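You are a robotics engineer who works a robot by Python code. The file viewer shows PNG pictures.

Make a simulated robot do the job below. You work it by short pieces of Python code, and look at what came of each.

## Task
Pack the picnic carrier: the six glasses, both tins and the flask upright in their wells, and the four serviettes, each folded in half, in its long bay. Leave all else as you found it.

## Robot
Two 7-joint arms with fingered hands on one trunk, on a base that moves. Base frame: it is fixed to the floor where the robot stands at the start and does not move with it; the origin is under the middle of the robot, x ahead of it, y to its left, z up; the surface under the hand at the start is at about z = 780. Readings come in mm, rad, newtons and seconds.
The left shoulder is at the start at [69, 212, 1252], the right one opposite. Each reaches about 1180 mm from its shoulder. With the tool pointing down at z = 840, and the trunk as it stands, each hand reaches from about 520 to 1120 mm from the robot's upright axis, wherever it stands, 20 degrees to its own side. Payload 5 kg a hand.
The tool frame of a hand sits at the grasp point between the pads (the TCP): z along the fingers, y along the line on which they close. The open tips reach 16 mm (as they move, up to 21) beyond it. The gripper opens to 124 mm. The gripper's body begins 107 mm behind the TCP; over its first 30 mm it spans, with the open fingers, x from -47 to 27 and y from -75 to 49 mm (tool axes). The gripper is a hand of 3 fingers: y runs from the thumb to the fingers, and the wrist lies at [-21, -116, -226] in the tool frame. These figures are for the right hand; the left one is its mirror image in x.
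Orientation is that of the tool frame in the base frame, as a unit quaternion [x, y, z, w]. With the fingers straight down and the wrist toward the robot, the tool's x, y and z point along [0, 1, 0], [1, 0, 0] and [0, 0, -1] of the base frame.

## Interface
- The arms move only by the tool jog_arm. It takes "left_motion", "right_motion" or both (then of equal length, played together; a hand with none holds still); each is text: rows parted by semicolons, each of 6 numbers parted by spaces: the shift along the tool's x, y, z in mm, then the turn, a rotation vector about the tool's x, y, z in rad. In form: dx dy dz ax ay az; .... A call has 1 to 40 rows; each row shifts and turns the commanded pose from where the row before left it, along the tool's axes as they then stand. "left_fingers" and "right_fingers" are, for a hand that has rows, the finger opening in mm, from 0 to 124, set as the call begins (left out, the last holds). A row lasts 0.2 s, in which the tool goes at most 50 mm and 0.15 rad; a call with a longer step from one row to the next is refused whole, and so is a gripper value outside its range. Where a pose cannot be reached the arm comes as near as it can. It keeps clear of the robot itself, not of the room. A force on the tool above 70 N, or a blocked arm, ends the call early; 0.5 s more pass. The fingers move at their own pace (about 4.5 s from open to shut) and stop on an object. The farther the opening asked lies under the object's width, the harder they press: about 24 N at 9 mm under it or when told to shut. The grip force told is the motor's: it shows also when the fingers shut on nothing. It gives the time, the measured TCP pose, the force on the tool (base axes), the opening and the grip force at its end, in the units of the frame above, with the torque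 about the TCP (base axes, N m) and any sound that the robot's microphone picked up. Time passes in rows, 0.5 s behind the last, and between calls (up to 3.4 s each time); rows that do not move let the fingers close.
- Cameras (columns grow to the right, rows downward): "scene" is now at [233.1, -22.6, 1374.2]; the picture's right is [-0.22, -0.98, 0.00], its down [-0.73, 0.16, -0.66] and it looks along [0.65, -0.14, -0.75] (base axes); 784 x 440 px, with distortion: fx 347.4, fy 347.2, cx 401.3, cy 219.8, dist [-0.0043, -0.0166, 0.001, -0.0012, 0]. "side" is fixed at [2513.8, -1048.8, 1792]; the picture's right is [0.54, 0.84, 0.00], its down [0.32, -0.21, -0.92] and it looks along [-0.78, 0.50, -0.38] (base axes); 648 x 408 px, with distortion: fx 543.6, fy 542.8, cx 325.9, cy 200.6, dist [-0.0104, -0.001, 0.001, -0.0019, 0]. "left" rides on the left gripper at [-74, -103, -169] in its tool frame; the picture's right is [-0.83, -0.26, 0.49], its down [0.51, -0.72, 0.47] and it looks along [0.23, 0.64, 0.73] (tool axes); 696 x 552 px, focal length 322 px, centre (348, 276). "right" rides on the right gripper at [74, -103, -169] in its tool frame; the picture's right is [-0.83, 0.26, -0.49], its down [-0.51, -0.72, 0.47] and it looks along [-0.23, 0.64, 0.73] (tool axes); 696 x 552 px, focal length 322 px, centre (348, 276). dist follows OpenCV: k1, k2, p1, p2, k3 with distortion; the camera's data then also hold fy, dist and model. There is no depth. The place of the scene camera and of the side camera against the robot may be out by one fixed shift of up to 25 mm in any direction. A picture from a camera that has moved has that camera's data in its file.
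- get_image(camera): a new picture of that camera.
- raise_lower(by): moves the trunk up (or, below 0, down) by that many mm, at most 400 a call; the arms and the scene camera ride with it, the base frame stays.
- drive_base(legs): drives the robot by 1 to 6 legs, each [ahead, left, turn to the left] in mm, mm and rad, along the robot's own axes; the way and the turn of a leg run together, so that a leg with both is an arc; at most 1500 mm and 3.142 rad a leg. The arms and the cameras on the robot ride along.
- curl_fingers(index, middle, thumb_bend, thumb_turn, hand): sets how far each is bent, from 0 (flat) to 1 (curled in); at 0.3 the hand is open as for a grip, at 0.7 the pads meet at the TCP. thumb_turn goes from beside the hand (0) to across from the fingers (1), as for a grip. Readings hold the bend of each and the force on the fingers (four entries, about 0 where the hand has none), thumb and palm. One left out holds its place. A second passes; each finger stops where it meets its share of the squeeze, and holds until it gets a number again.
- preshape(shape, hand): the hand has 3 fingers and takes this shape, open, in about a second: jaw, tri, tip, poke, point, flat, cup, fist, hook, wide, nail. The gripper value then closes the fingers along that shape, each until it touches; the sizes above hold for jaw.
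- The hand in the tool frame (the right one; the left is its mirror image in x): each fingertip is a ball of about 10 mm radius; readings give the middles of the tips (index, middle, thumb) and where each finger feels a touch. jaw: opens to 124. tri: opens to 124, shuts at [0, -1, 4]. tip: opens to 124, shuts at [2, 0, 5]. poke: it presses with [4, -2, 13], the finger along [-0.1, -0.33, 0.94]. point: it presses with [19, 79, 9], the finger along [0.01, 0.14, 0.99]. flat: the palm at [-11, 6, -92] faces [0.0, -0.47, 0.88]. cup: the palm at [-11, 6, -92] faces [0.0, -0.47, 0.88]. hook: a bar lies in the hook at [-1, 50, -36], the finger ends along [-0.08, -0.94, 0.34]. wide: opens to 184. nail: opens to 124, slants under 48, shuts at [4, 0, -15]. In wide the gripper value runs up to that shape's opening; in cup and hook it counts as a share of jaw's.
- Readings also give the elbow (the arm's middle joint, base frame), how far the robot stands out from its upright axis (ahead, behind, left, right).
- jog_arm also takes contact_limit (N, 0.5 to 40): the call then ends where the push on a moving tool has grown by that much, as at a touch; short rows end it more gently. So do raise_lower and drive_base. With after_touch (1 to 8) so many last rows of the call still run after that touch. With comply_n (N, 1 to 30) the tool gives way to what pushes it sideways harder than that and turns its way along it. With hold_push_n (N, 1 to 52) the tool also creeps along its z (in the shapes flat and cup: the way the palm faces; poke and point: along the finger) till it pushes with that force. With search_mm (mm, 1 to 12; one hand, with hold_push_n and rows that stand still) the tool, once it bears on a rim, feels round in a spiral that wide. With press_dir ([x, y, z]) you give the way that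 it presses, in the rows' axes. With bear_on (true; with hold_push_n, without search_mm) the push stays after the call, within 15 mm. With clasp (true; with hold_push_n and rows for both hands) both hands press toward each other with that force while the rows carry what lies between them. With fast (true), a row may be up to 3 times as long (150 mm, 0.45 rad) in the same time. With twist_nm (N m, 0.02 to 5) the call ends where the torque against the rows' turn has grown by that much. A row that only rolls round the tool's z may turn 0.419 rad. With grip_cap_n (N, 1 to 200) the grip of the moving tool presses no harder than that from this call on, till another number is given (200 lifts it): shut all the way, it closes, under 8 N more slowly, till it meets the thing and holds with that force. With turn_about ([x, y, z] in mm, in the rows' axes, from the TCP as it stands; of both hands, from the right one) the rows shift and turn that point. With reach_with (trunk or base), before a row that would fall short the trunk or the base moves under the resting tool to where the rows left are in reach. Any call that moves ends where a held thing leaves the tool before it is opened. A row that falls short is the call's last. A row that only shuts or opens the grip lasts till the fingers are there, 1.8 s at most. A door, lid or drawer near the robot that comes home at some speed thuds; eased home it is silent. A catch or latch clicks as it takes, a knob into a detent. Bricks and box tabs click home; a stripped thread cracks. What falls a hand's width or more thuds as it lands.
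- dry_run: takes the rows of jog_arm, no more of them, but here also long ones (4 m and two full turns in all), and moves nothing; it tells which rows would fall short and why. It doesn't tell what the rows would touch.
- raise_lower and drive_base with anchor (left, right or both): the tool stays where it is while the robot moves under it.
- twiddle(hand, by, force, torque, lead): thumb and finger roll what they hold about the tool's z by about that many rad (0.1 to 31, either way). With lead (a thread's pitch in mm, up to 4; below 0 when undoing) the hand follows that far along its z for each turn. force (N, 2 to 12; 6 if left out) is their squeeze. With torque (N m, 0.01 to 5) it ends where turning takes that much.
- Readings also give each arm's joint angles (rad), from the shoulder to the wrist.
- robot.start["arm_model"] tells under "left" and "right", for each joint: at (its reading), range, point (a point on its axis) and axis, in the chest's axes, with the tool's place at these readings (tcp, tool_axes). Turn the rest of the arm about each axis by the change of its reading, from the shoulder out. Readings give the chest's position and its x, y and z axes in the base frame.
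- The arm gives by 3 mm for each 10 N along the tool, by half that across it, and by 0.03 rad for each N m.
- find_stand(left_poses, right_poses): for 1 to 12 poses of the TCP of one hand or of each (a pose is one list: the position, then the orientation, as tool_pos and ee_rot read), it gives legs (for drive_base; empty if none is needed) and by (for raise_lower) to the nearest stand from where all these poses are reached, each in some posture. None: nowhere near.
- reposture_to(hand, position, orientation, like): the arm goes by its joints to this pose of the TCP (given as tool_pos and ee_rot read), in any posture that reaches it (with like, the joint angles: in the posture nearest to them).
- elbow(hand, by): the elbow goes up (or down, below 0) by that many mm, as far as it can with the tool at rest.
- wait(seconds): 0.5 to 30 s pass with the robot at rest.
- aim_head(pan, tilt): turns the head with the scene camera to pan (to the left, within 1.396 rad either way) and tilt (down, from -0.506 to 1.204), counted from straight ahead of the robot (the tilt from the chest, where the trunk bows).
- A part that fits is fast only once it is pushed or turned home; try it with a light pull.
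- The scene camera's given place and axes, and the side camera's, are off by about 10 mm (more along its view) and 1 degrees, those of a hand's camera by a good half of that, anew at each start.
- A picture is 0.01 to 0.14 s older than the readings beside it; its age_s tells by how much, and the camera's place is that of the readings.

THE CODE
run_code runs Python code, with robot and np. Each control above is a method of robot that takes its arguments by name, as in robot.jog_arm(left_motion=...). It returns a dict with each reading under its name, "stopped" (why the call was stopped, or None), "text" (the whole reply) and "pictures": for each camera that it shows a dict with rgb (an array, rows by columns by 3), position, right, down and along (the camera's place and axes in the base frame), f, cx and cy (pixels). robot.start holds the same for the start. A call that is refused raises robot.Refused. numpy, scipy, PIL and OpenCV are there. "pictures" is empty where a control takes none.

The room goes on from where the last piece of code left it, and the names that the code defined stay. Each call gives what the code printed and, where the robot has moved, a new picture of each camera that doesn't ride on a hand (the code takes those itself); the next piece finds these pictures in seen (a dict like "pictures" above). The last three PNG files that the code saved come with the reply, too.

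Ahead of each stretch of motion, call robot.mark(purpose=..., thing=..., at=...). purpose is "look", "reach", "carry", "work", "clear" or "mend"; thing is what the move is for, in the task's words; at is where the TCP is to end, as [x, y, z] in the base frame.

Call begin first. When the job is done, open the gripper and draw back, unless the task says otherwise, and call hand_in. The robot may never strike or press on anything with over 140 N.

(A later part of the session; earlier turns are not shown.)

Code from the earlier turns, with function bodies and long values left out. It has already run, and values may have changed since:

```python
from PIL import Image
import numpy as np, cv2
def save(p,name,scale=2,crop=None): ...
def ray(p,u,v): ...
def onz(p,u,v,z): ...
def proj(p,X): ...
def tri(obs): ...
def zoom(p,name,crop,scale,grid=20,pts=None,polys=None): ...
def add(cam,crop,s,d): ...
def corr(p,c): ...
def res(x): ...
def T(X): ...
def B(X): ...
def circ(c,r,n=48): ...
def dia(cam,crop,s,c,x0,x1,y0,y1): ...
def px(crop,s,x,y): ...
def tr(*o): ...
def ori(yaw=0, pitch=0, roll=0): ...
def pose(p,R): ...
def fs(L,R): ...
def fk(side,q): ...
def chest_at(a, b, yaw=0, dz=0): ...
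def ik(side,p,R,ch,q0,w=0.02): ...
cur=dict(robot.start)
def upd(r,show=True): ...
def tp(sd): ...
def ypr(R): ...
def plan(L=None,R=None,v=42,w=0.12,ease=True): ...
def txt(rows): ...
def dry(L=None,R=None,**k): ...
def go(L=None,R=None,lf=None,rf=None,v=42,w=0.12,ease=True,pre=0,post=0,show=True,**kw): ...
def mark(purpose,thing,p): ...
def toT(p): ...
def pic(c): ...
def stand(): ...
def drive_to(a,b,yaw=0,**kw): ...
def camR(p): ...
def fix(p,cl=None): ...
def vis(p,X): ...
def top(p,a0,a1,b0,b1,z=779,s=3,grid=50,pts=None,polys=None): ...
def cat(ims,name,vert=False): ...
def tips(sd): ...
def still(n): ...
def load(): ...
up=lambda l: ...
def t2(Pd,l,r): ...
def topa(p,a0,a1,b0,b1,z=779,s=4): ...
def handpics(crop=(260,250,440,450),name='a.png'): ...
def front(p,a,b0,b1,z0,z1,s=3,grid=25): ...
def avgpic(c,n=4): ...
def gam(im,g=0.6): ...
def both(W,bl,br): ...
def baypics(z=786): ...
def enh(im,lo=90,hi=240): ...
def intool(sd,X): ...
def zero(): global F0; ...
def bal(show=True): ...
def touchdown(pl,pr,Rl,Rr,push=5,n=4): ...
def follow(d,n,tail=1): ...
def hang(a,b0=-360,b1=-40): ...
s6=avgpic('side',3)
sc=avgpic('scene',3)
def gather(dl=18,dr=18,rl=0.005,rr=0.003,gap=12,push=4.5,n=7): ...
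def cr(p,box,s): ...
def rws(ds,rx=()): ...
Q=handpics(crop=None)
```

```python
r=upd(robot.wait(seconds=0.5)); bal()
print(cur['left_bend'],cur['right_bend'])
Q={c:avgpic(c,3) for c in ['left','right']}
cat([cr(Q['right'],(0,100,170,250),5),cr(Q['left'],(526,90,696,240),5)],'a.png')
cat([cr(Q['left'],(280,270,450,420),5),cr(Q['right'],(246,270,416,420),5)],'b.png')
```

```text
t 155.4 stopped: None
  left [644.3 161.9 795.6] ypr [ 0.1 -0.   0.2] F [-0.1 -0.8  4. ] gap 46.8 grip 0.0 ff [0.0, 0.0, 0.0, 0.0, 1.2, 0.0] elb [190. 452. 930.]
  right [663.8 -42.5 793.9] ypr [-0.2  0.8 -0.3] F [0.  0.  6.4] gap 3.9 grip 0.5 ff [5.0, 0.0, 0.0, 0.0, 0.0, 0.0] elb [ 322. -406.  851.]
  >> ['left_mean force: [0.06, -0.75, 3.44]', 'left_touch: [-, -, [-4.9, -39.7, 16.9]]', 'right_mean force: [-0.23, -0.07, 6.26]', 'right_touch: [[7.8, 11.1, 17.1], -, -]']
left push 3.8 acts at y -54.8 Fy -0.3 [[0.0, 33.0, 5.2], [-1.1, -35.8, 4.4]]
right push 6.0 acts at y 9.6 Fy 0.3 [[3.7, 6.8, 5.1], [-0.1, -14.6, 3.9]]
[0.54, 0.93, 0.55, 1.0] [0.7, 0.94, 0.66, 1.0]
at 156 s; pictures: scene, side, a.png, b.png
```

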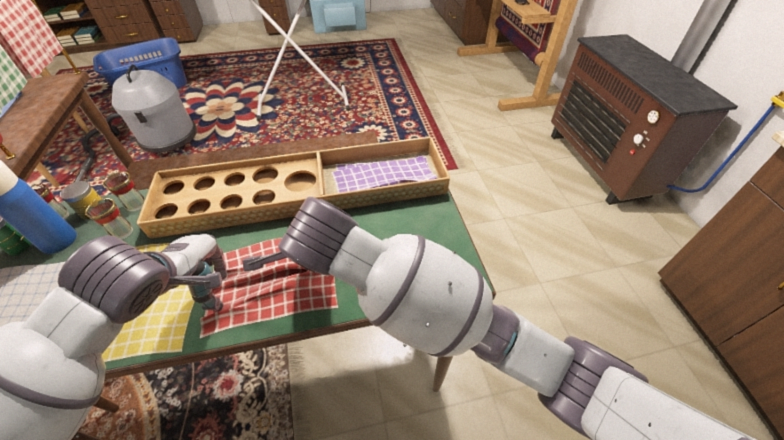

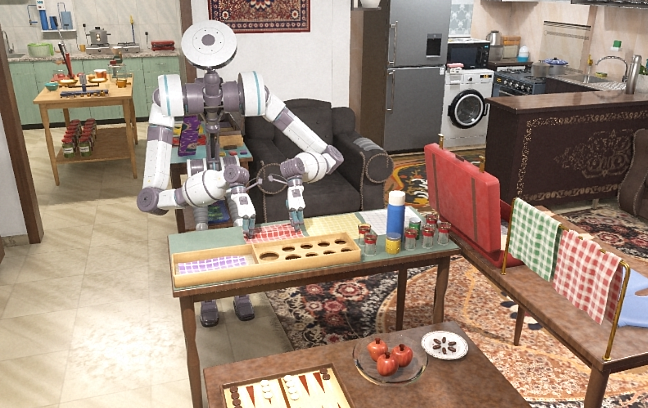

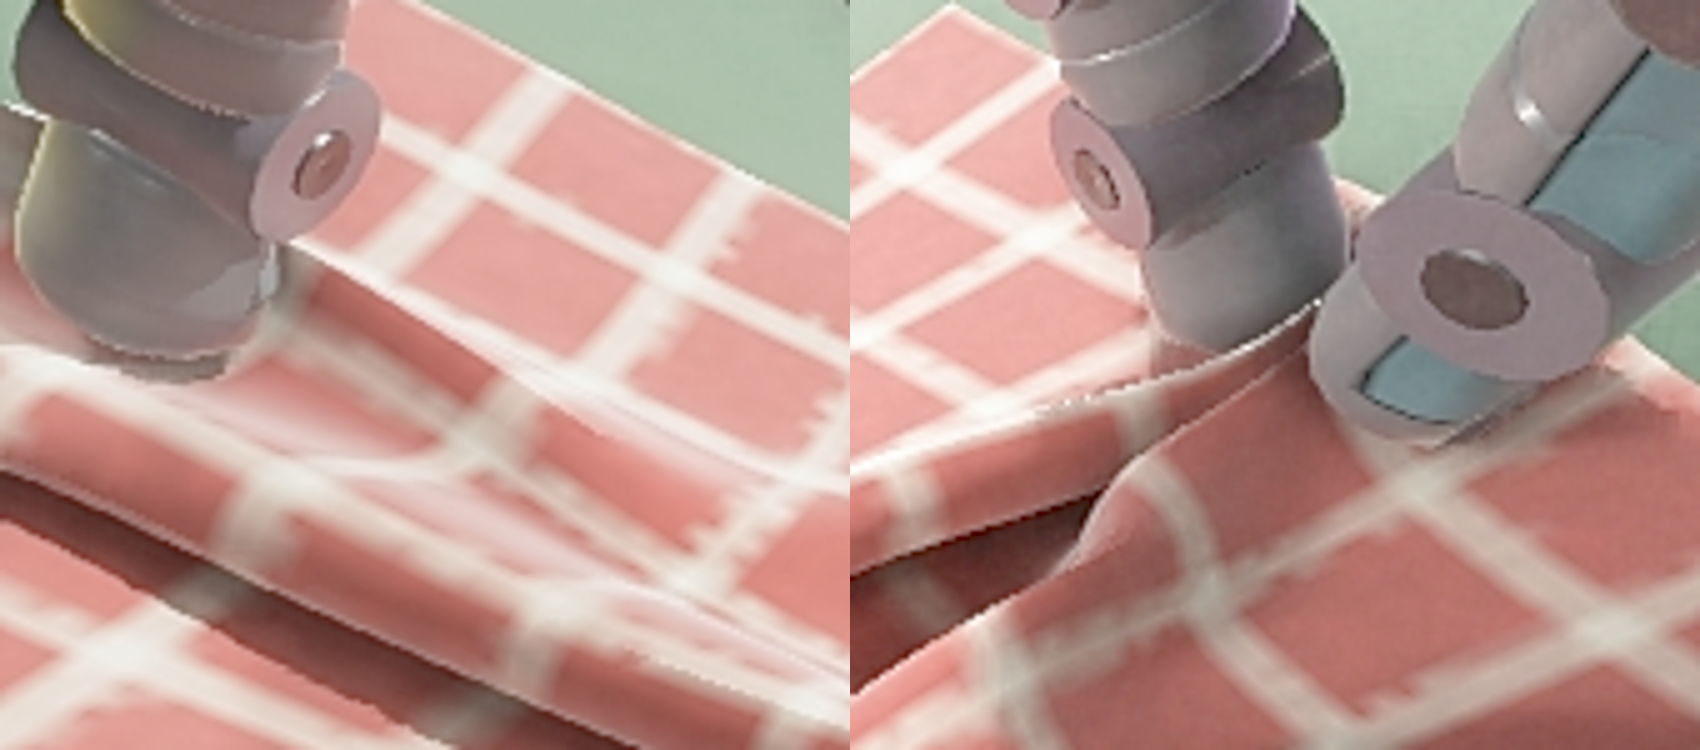

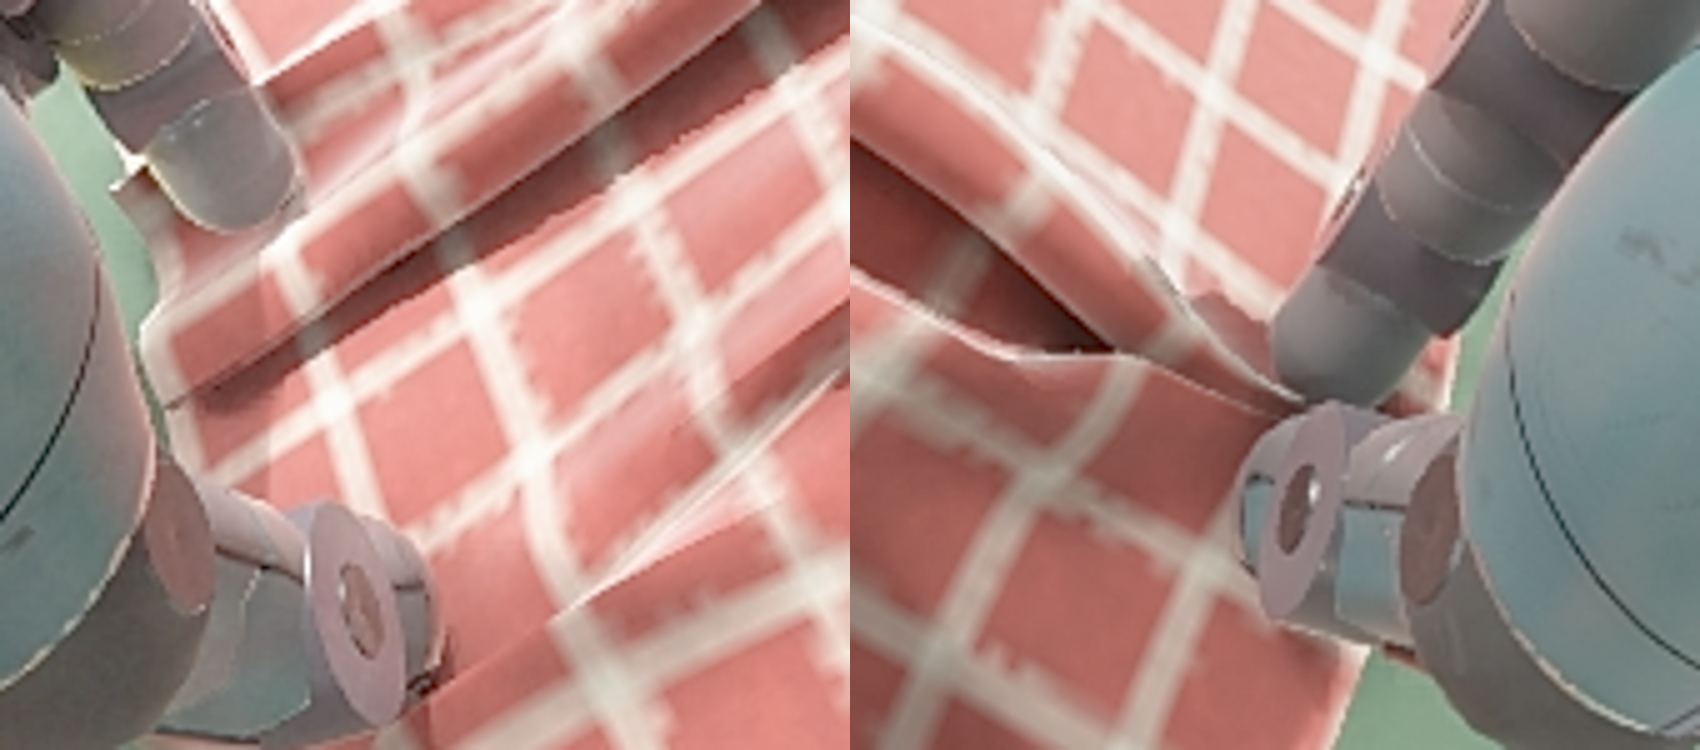

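```python
mark('mend','red serviette',[658,162,795])
r=upd(robot.jog_arm(left_motion=rws([0,2.7,2.7,2.7,2.7,2.7]+[0]*8,[0.005,0.003]),right_motion=rws([0]*14,[0]*8+[0.002,0.002]),left_fingers=74,right_fingers=69,hold_push_n=5)); bal()
Q=handpics(crop=None)
cat([top(fix(Q[c]),520,820,-100,220,z=780,s=2.7,pts=tips(c)[[0,2]]) for c in ['left','right']],'b.png')
```

```text
t 158.8 stopped: None
  left [658.  161.7 794.8] ypr [-0.3 -0.3  0.1] F [-1.2 -0.1  3.1] gap 52.3 grip 0.2 ff [0.2, 0.0, 0.0, 0.0, 0.9, 0.0] elb [199. 446. 929.]
  right [663.9 -42.4 793.7] ypr [-0.2  0.2 -0.1] F [0.6 0.3 5.5] gap 57.7 grip 0.1 ff [0.0, 0.1, 0.0, 0.1, 0.7, 0.0] elb [ 323. -406.  851.]
  >> ['left_mean force: [-1.04, -0.22, 3.16]', 'left_touch: [-, -, [-4.8, -42.6, 15.7]]', 'right_mean force: [-0.09, 0.04, 5.06]', 'right_touch: [-, -, [4.6, -43.1, 15.5]]', "left joints allow a turn about the tool's z of: [3.84, -0.873]", "right joints allow a turn about the tool's z of: [1.047, -4.189]"]
left push 2.9 acts at y -17.3 Fy -1.4 [[-0.6, 34.0, 3.2], [-0.5, -37.3, 4.3]]
right push 5.1 acts at y 12.7 Fy 0.8 [[-0.6, 39.4, 5.0], [0.1, -38.0, 3.1]]
at 159 s; pictures: scene, side, a.png, b.png
```

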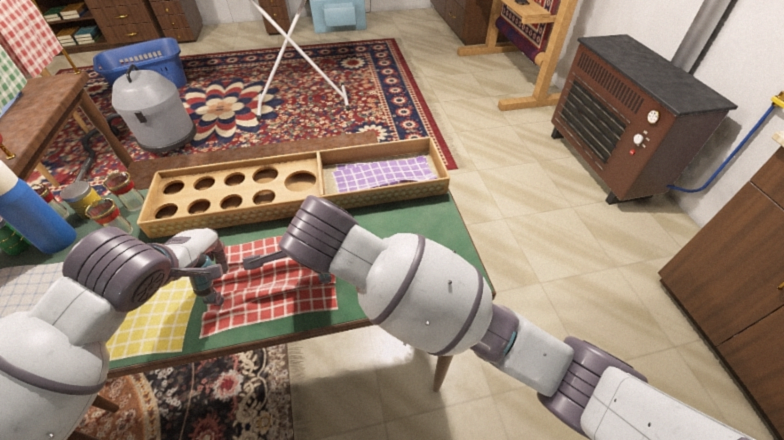

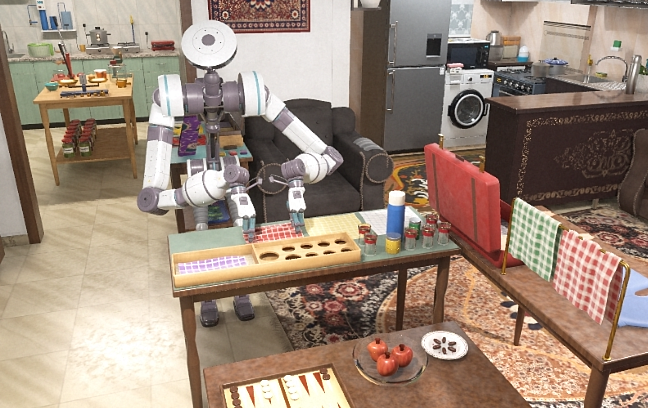

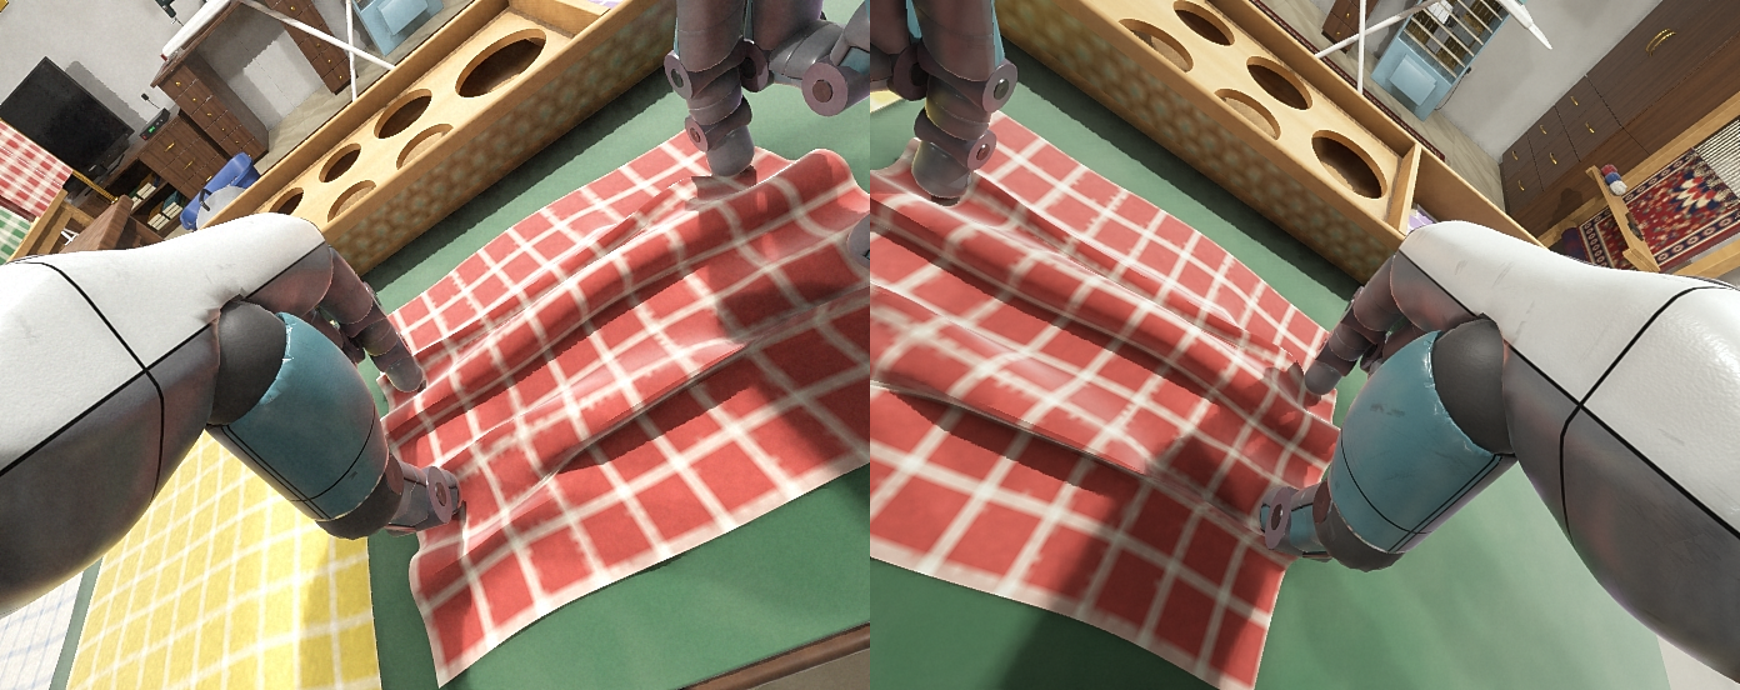

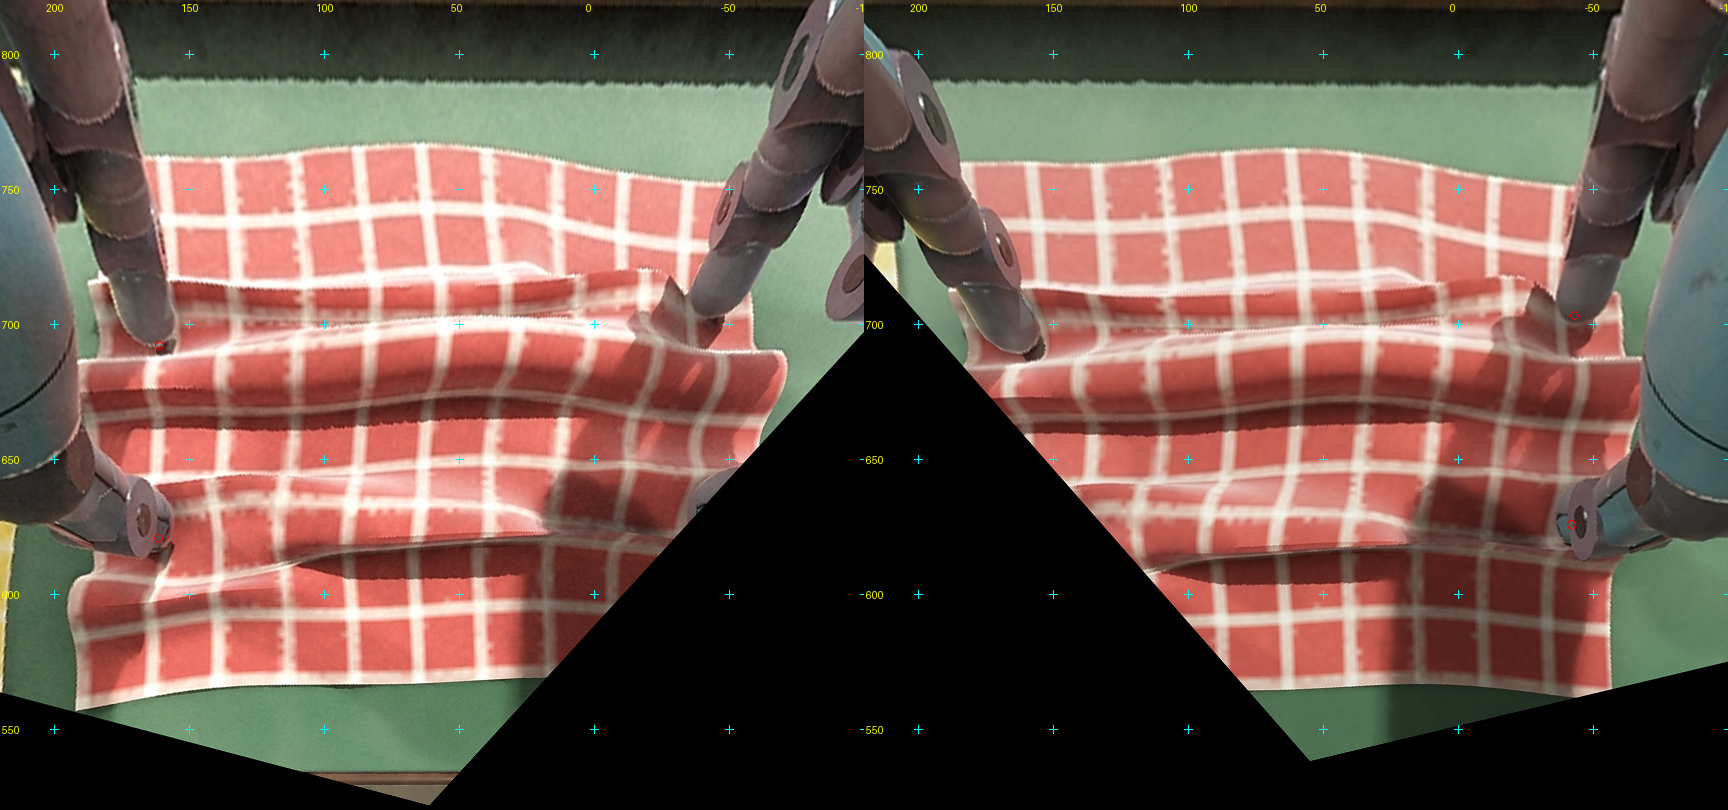

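```python
from scipy.ndimage import gaussian_filter as gf
def hmap(Q,a0,a1,b0,b1,zs,s=2,sig=(3,14)):
    sc=[]
    for z in zs:
        I=[np.asarray(top(fix(Q[c]),a0,a1,b0,b1,z=z,s=s,grid=0)).astype(float)[...,1] for c in ['left','right']]
        I=[np.log(x+8) for x in I]
        G=[gf(x,1,order=(0,1)) for x in I]
        sc.append(gf(G[0]*G[1],sig)/np.sqrt(gf(G[0]**2,sig)*gf(G[1]**2,sig)+1e-12))
    sc=np.array(sc); return np.array(zs)[sc.argmax(0)],sc.max(0)
Q={c:avgpic(c,4) for c in ['left','right']}
zs=np.arange(772,806,1.0)
Hm,Sc=hmap(Q,550,780,-30,150,zs)
import matplotlib; matplotlib.use('Agg'); import matplotlib.pyplot as plt
fig,ax=plt.subplots(1,2,figsize=(16,8))
ax[0].imshow(Hm,extent=(150,-30,550,780),cmap='turbo'); 
aa=780-(np.arange(Hm.shape[0])+.5)/2
for b in [110,85,60,35,10]: ax[1].plot(aa,Hm[:,int((150-b)*2)],label=str(b))
ax[1].legend(); ax[1].grid(); plt.tight_layout(); plt.savefig('a.png',dpi=90); plt.close()
s6=avgpic('side',4); sc=avgpic('scene',4)
zoom(s6,'b.png',(230,200,320,260),14,grid=0); zoom(sc,'c.png',(180,215,360,350),7,grid=0)
```

```text
Traceback (most recent call last):
  File "code78", line 14, in <module>
    import matplotlib; matplotlib.use('Agg'); import matplotlib.pyplot as plt
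    ^^^^^^^^^^^^^^^^^
ModuleNotFoundError: No module named 'matplotlib'
at 159 s; pictures: none, as the robot has not moved
```

```python
aa=780-(np.arange(Hm.shape[0])+.5)/2
for i in range(20,Hm.shape[0]-20,6): print(int(aa[i]),[int(Hm[i,int((150-b)*2)]) for b in [110,85,60,35,10]])
im=cv2.applyColorMap(((Hm-772)/33*255).astype(np.uint8),cv2.COLORMAP_TURBO)[...,::-1]
cat([Image.fromarray(np.ascontiguousarray(im)).resize((720,920)),top(fix(Q['left']),550,780,-30,150,z=783,s=4)],'a.png')
s6=avgpic('side',4); sc=avgpic('scene',4)
zoom(s6,'b.png',(230,200,320,260),14,grid=0); zoom(sc,'c.png',(180,215,360,350),7,grid=0)
```

```text
769 [772, 773, 773, 772, 781]
766 [773, 774, 774, 772, 772]
763 [774, 774, 774, 774, 772]
760 [774, 774, 774, 772, 772]
757 [774, 774, 774, 773, 772]
754 [774, 774, 774, 774, 772]
751 [774, 775, 774, 774, 773]
748 [775, 775, 775, 775, 774]
745 [776, 772, 773, 772, 774]
742 [773, 773, 774, 773, 776]
739 [773, 774, 774, 774, 773]
736 [774, 774, 774, 774, 772]
733 [774, 774, 774, 774, 772]
730 [774, 774, 774, 774, 773]
727 [774, 774, 775, 775, 773]
724 [774, 775, 775, 776, 775]
721 [775, 776, 777, 778, 778]
718 [777, 778, 778, 777, 781]
715 [776, 779, 780, 780, 772]
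712 [778, 781, 781, 782, 775]
709 [780, 782, 781, 782, 782]
706 [783, 782, 781, 782, 780]
703 [784, 782, 781, 781, 783]
700 [782, 781, 781, 783, 782]
697 [782, 780, 783, 784, 783]
694 [784, 783, 786, 787, 785]
691 [782, 786, 788, 789, 786]
688 [785, 788, 790, 790, 787]
685 [788, 789, 791, 790, 788]
682 [790, 791, 791, 790, 789]
679 [790, 791, 791, 788, 785]
676 [790, 791, 789, 787, 781]
673 [789, 789, 772, 772, 772]
670 [788, 787, 773, 773, 772]
667 [786, 773, 772, 772, 772]
664 [773, 773, 772, 772, 772]
661 [773, 773, 772, 772, 772]
658 [773, 773, 773, 772, 772]
655 [773, 773, 773, 773, 772]
652 [773, 774, 773, 774, 772]
649 [774, 774, 773, 772, 772]
646 [777, 772, 774, 773, 772]
643 [781, 775, 776, 774, 773]
640 [781, 778, 777, 775, 772]
637 [785, 781, 779, 777, 773]
634 [787, 784, 782, 779, 774]
631 [788, 786, 784, 782, 776]
628 [791, 787, 785, 783, 776]
625 [786, 787, 786, 785, 779]
622 [787, 787, 787, 786, 782]
619 [787, 788, 788, 788, 772]
616 [786, 788, 788, 773, 772]
613 [787, 775, 774, 773, 772]
610 [786, 775, 774, 773, 773]
607 [774, 775, 774, 773, 773]
604 [773, 774, 773, 773, 773]
601 [797, 774, 774, 774, 773]
598 [787, 774, 774, 773, 773]
595 [783, 775, 774, 772, 772]
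592 [781, 775, 773, 773, 772]
589 [795, 773, 774, 773, 773]
586 [801, 774, 774, 773, 773]
583 [796, 774, 774, 774, 773]
580 [784, 776, 774, 774, 773]
577 [774, 774, 774, 773, 773]
574 [772, 772, 774, 774, 775]
571 [803, 802, 774, 773, 772]
568 [790, 789, 774, 773, 805]
565 [773, 772, 772, 799, 797]
562 [773, 773, 797, 789, 789]
at 159 s; pictures: a.png, b.png, c.png
```

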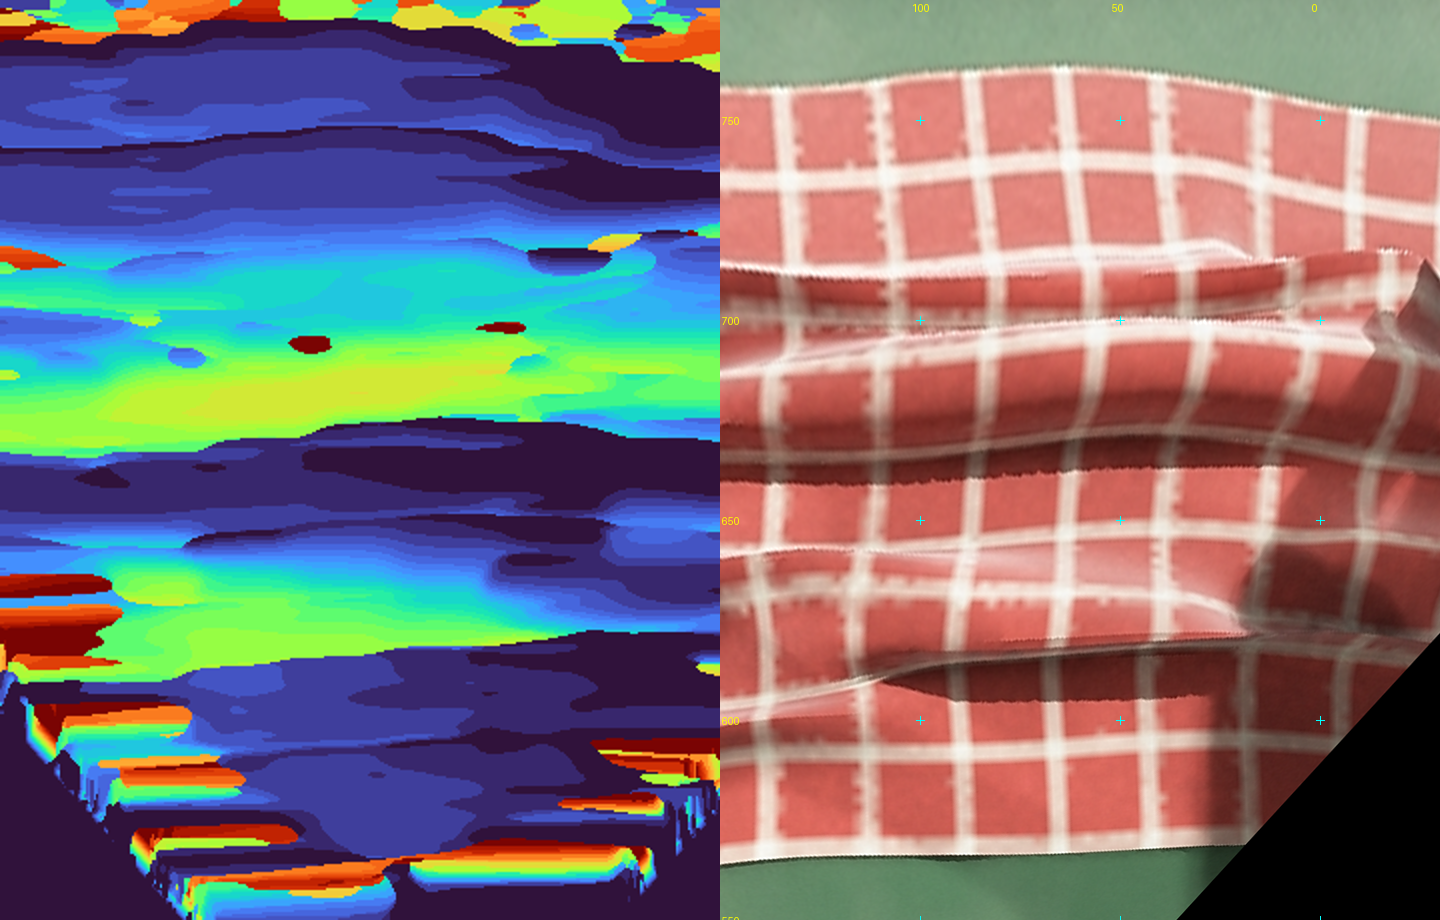

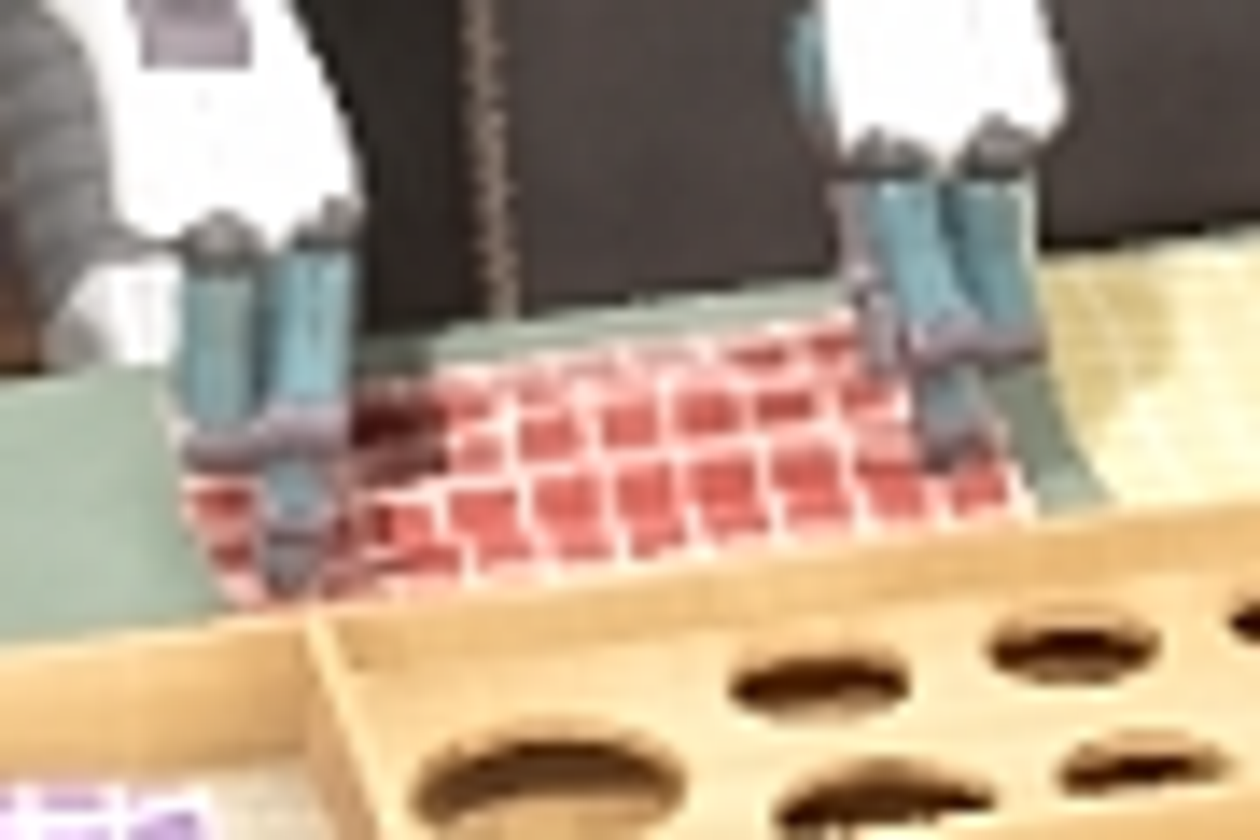

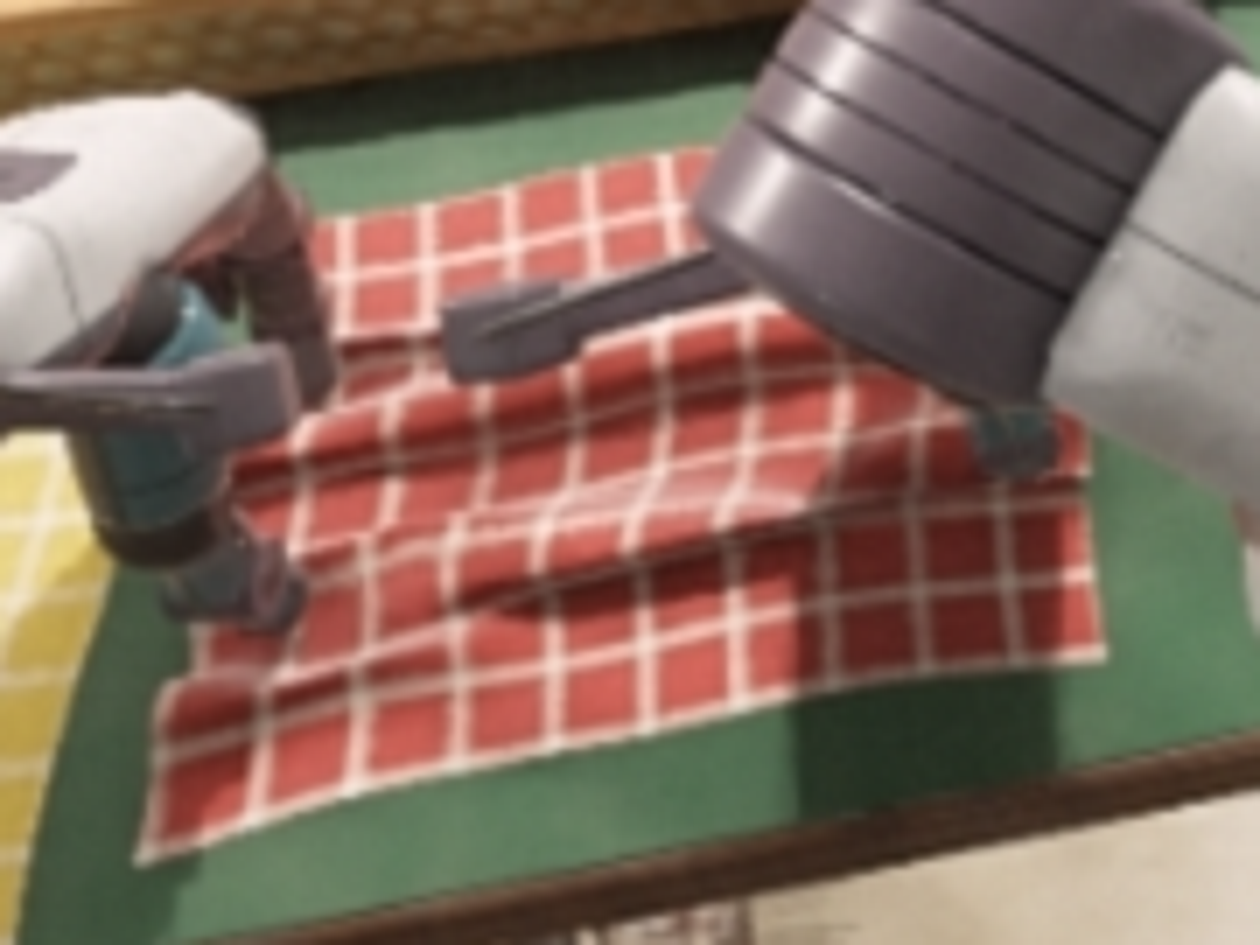

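```python
mark('mend','red serviette',[666,162,795])
upd(robot.jog_arm(left_motion=up([8,9,4]),right_motion=up([8,9,4]),left_fingers=52,right_fingers=57),False)
r=go(L=[([666.5,162,813],ori(0,0))],R=[([670.5,-42,813],ori(0,0.2))],v=2.5,lf=31,rf=39,post=1,show=True)
Q=handpics(crop=None)
cat([top(fix(Q[c]),520,820,-100,220,z=780,s=2.7,pts=tips(c)[[0,2]]) for c in ['left','right']],'b.png')
```

```text
t 161.4 stopped: None
  left [667.  161.7 813.3] ypr [ 0.1 -0.1  0.1] F [ 0.1 -0.2  0. ] gap 30.4 grip 0.1 ff [0.0, 0.0, 0.0, 0.0, 0.0, 0.1] elb [212. 444. 931.]
  right [669.5 -41.9 812.6] ypr [0.3 0.5 0.1] F [-0.2  0.4  0. ] gap 39.8 grip 0.1 ff [0.1, 0.1, 0.0, 0.0, 0.1, 0.0] elb [ 331. -403.  856.]
  >> ["left joints allow a turn about the tool's z of: [3.84, -0.873]", "right joints allow a turn about the tool's z of: [0.873, -4.189]"]
at 161 s; pictures: scene, side, a.png, b.png
```

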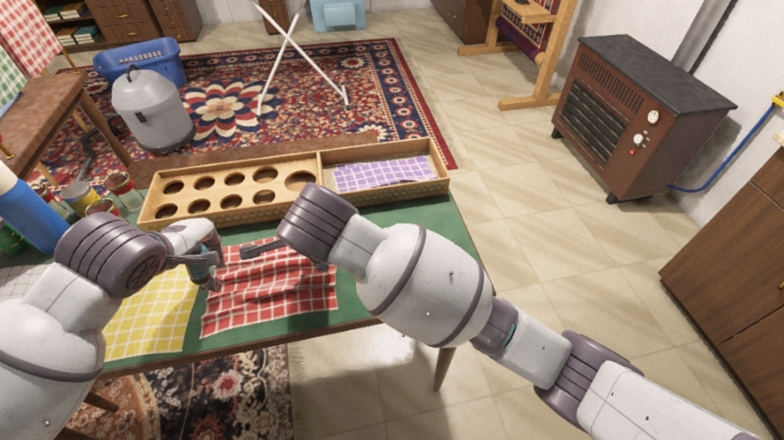

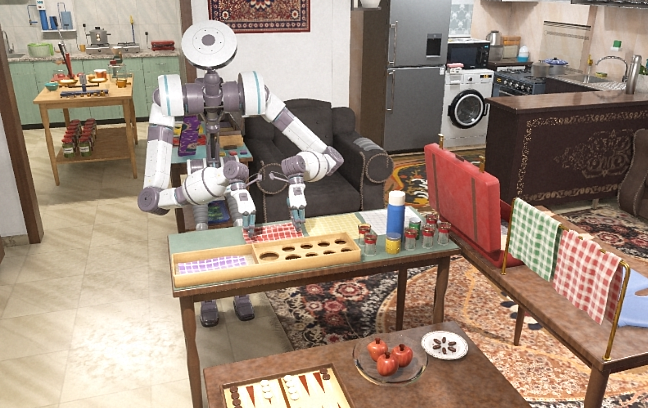

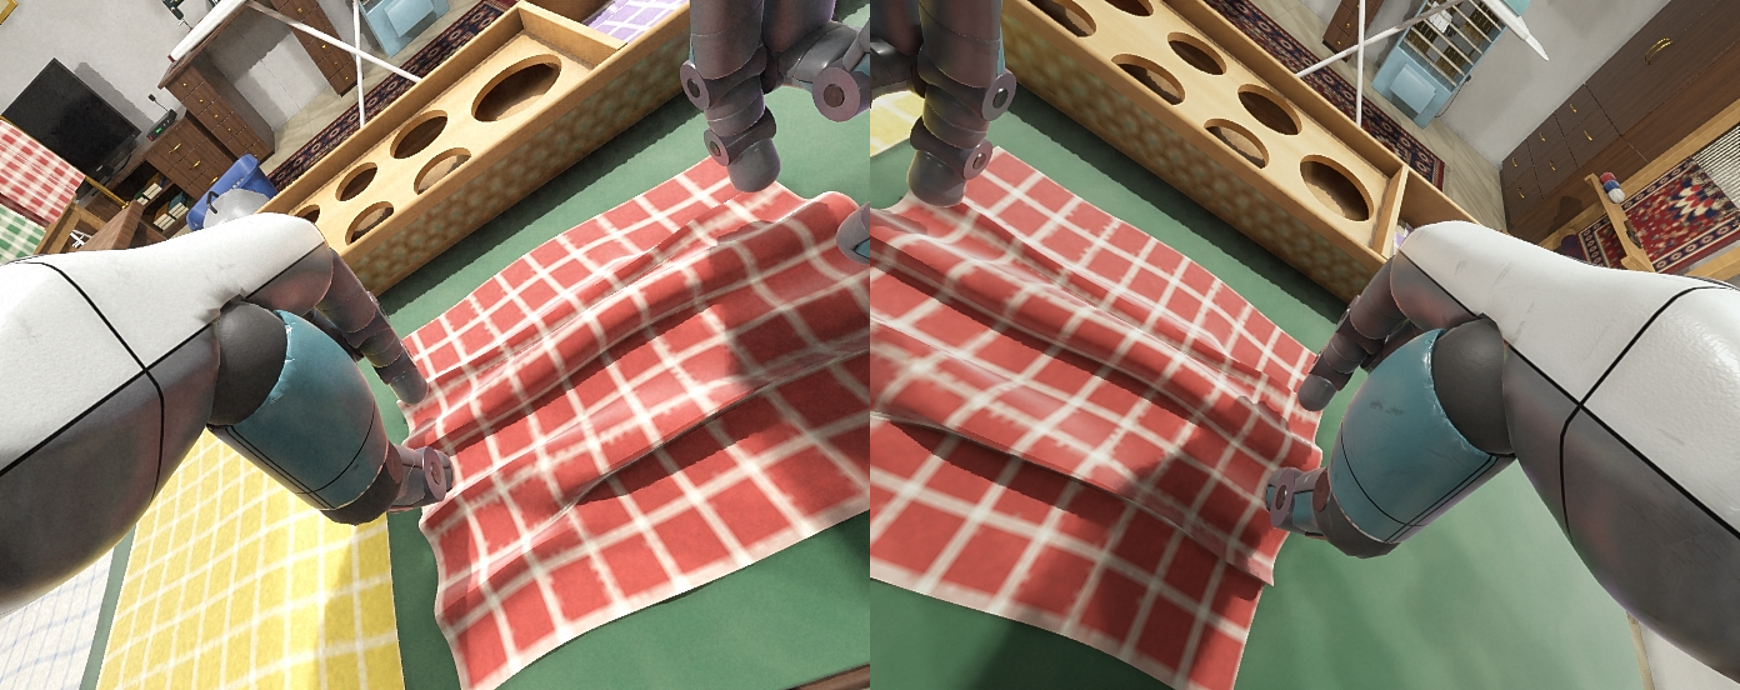

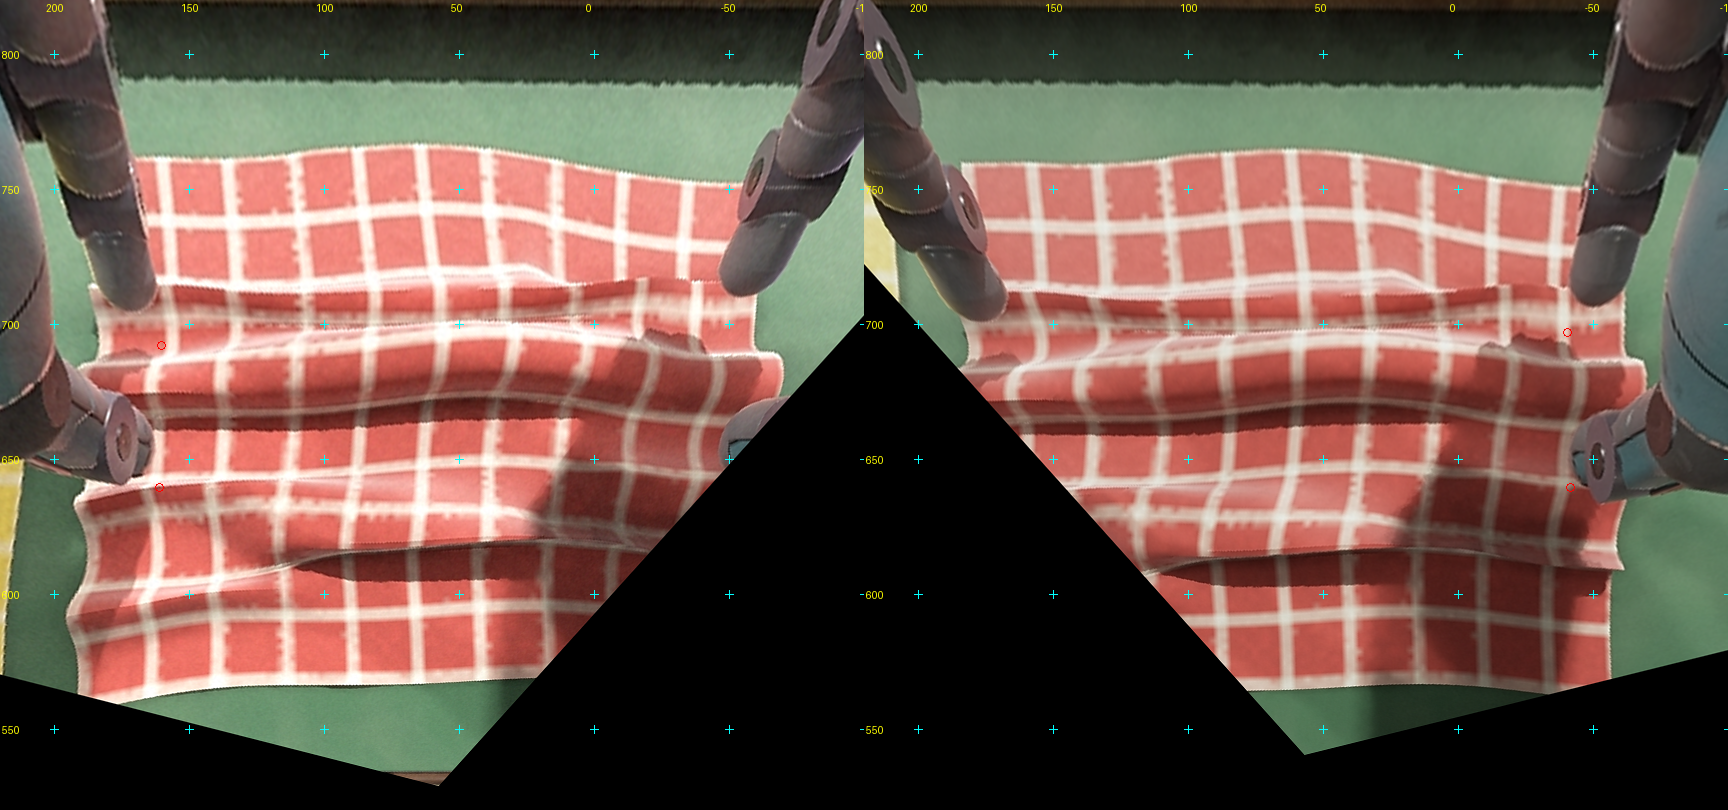

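```python
mark('work','red serviette',[674,162,795])
o=touchdown([666.5,162,798],[669.5,-42,798],ori(0,0.1),ori(0,0.4),push=4.5,n=3)
r=upd(robot.jog_arm(left_motion=rws([2]*4+[0]*3),right_motion=rws([2]*5+[0]*2),left_fingers=13,right_fingers=13,hold_push_n=4.5)); bal()
Q=handpics(crop=None)
cat([top(fix(Q[c]),520,820,-100,220,z=780,s=2.7,pts=tips(c)[[0,2]]) for c in ['left','right']],'b.png')
cat([cr(Q['right'],(0,100,170,250),5),cr(Q['left'],(526,90,696,240),5)],'c.png')
```

```text
t 163.5 stopped: None
  left [666.3 162.  795.2] ypr [0.1 0.1 0.1] F [-0.6  0.4  6.2] gap 30.4 grip 0.0 ff [1.9, 0.0, 0.0, 0.1, 2.1, 0.1] elb [205. 442. 926.]
  right [669.3 -41.8 794.1] ypr [-0.1  0.1  0.2] F [-0.1  0.1  1.5] gap 40.2 grip 0.1 ff [0.0, 0.0, 0.1, 0.1, 0.0, 0.0] elb [ 324. -403.  851.]
  >> ['left_mean force: [0.01, -0.02, 2.29]', 'left_touch: [[-5.6, 27.0, 17.2], -, [-4.1, -31.4, 14.9]]', 'right_mean force: [-0.14, 0.06, 0.82]', "left joints allow a turn about the tool's z of: [3.84, -0.873]", "right joints allow a turn about the tool's z of: [1.047, -4.189]"]
left push 5.9 acts at y -1.0 Fy -0.7 [[-1.4, 25.0, 4.9], [-0.6, -27.4, 3.8]]
right push 1.2 acts at y 77.5 Fy -0.1 [[0.5, 29.1, 4.8], [0.5, -29.9, 2.3]]
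t 165.4 stopped: None
  left [673.9 161.8 793.7] ypr [0.1 0.2 0. ] F [ 0.7 -0.4  6.8] gap 10.9 grip 3.9 ff [2.0, 0.0, 0.0, 0.1, 3.9, 0.0] elb [209. 438. 924.]
  right [679.3 -41.7 792.4] ypr [-0.   0.3  0.4] F [-0.1  0.3  7.7] gap 10.5 grip 3.2 ff [3.5, 0.0, 0.1, 0.0, 3.8, 0.1] elb [ 327. -401.  852.]
  >> ['left_mean force: [0.19, -0.69, 3.56]', 'left_touch: [[-7.0, 11.4, 15.5], -, [-4.4, -13.8, 14.8]]', 'right_mean force: [-0.54, 0.64, 5.28]', 'right_touch: [[7.8, 10.4, 14.4], -, [6.1, -14.1, 15.0]]', "left joints allow a turn about the tool's z of: [3.84, -1.047]", "right joints allow a turn about the tool's z of: [1.047, -4.189]"]
left push 6.5 acts at y -0.8 Fy 0.7 [[-3.3, 10.0, 3.1], [-1.3, -10.5, 2.4]]
right push 7.4 acts at y 0.4 Fy 0.0 [[4.1, 8.1, 3.6], [0.7, -8.9, 2.1]]
at 165 s; pictures: scene, side, a.png, b.png, c.png
```

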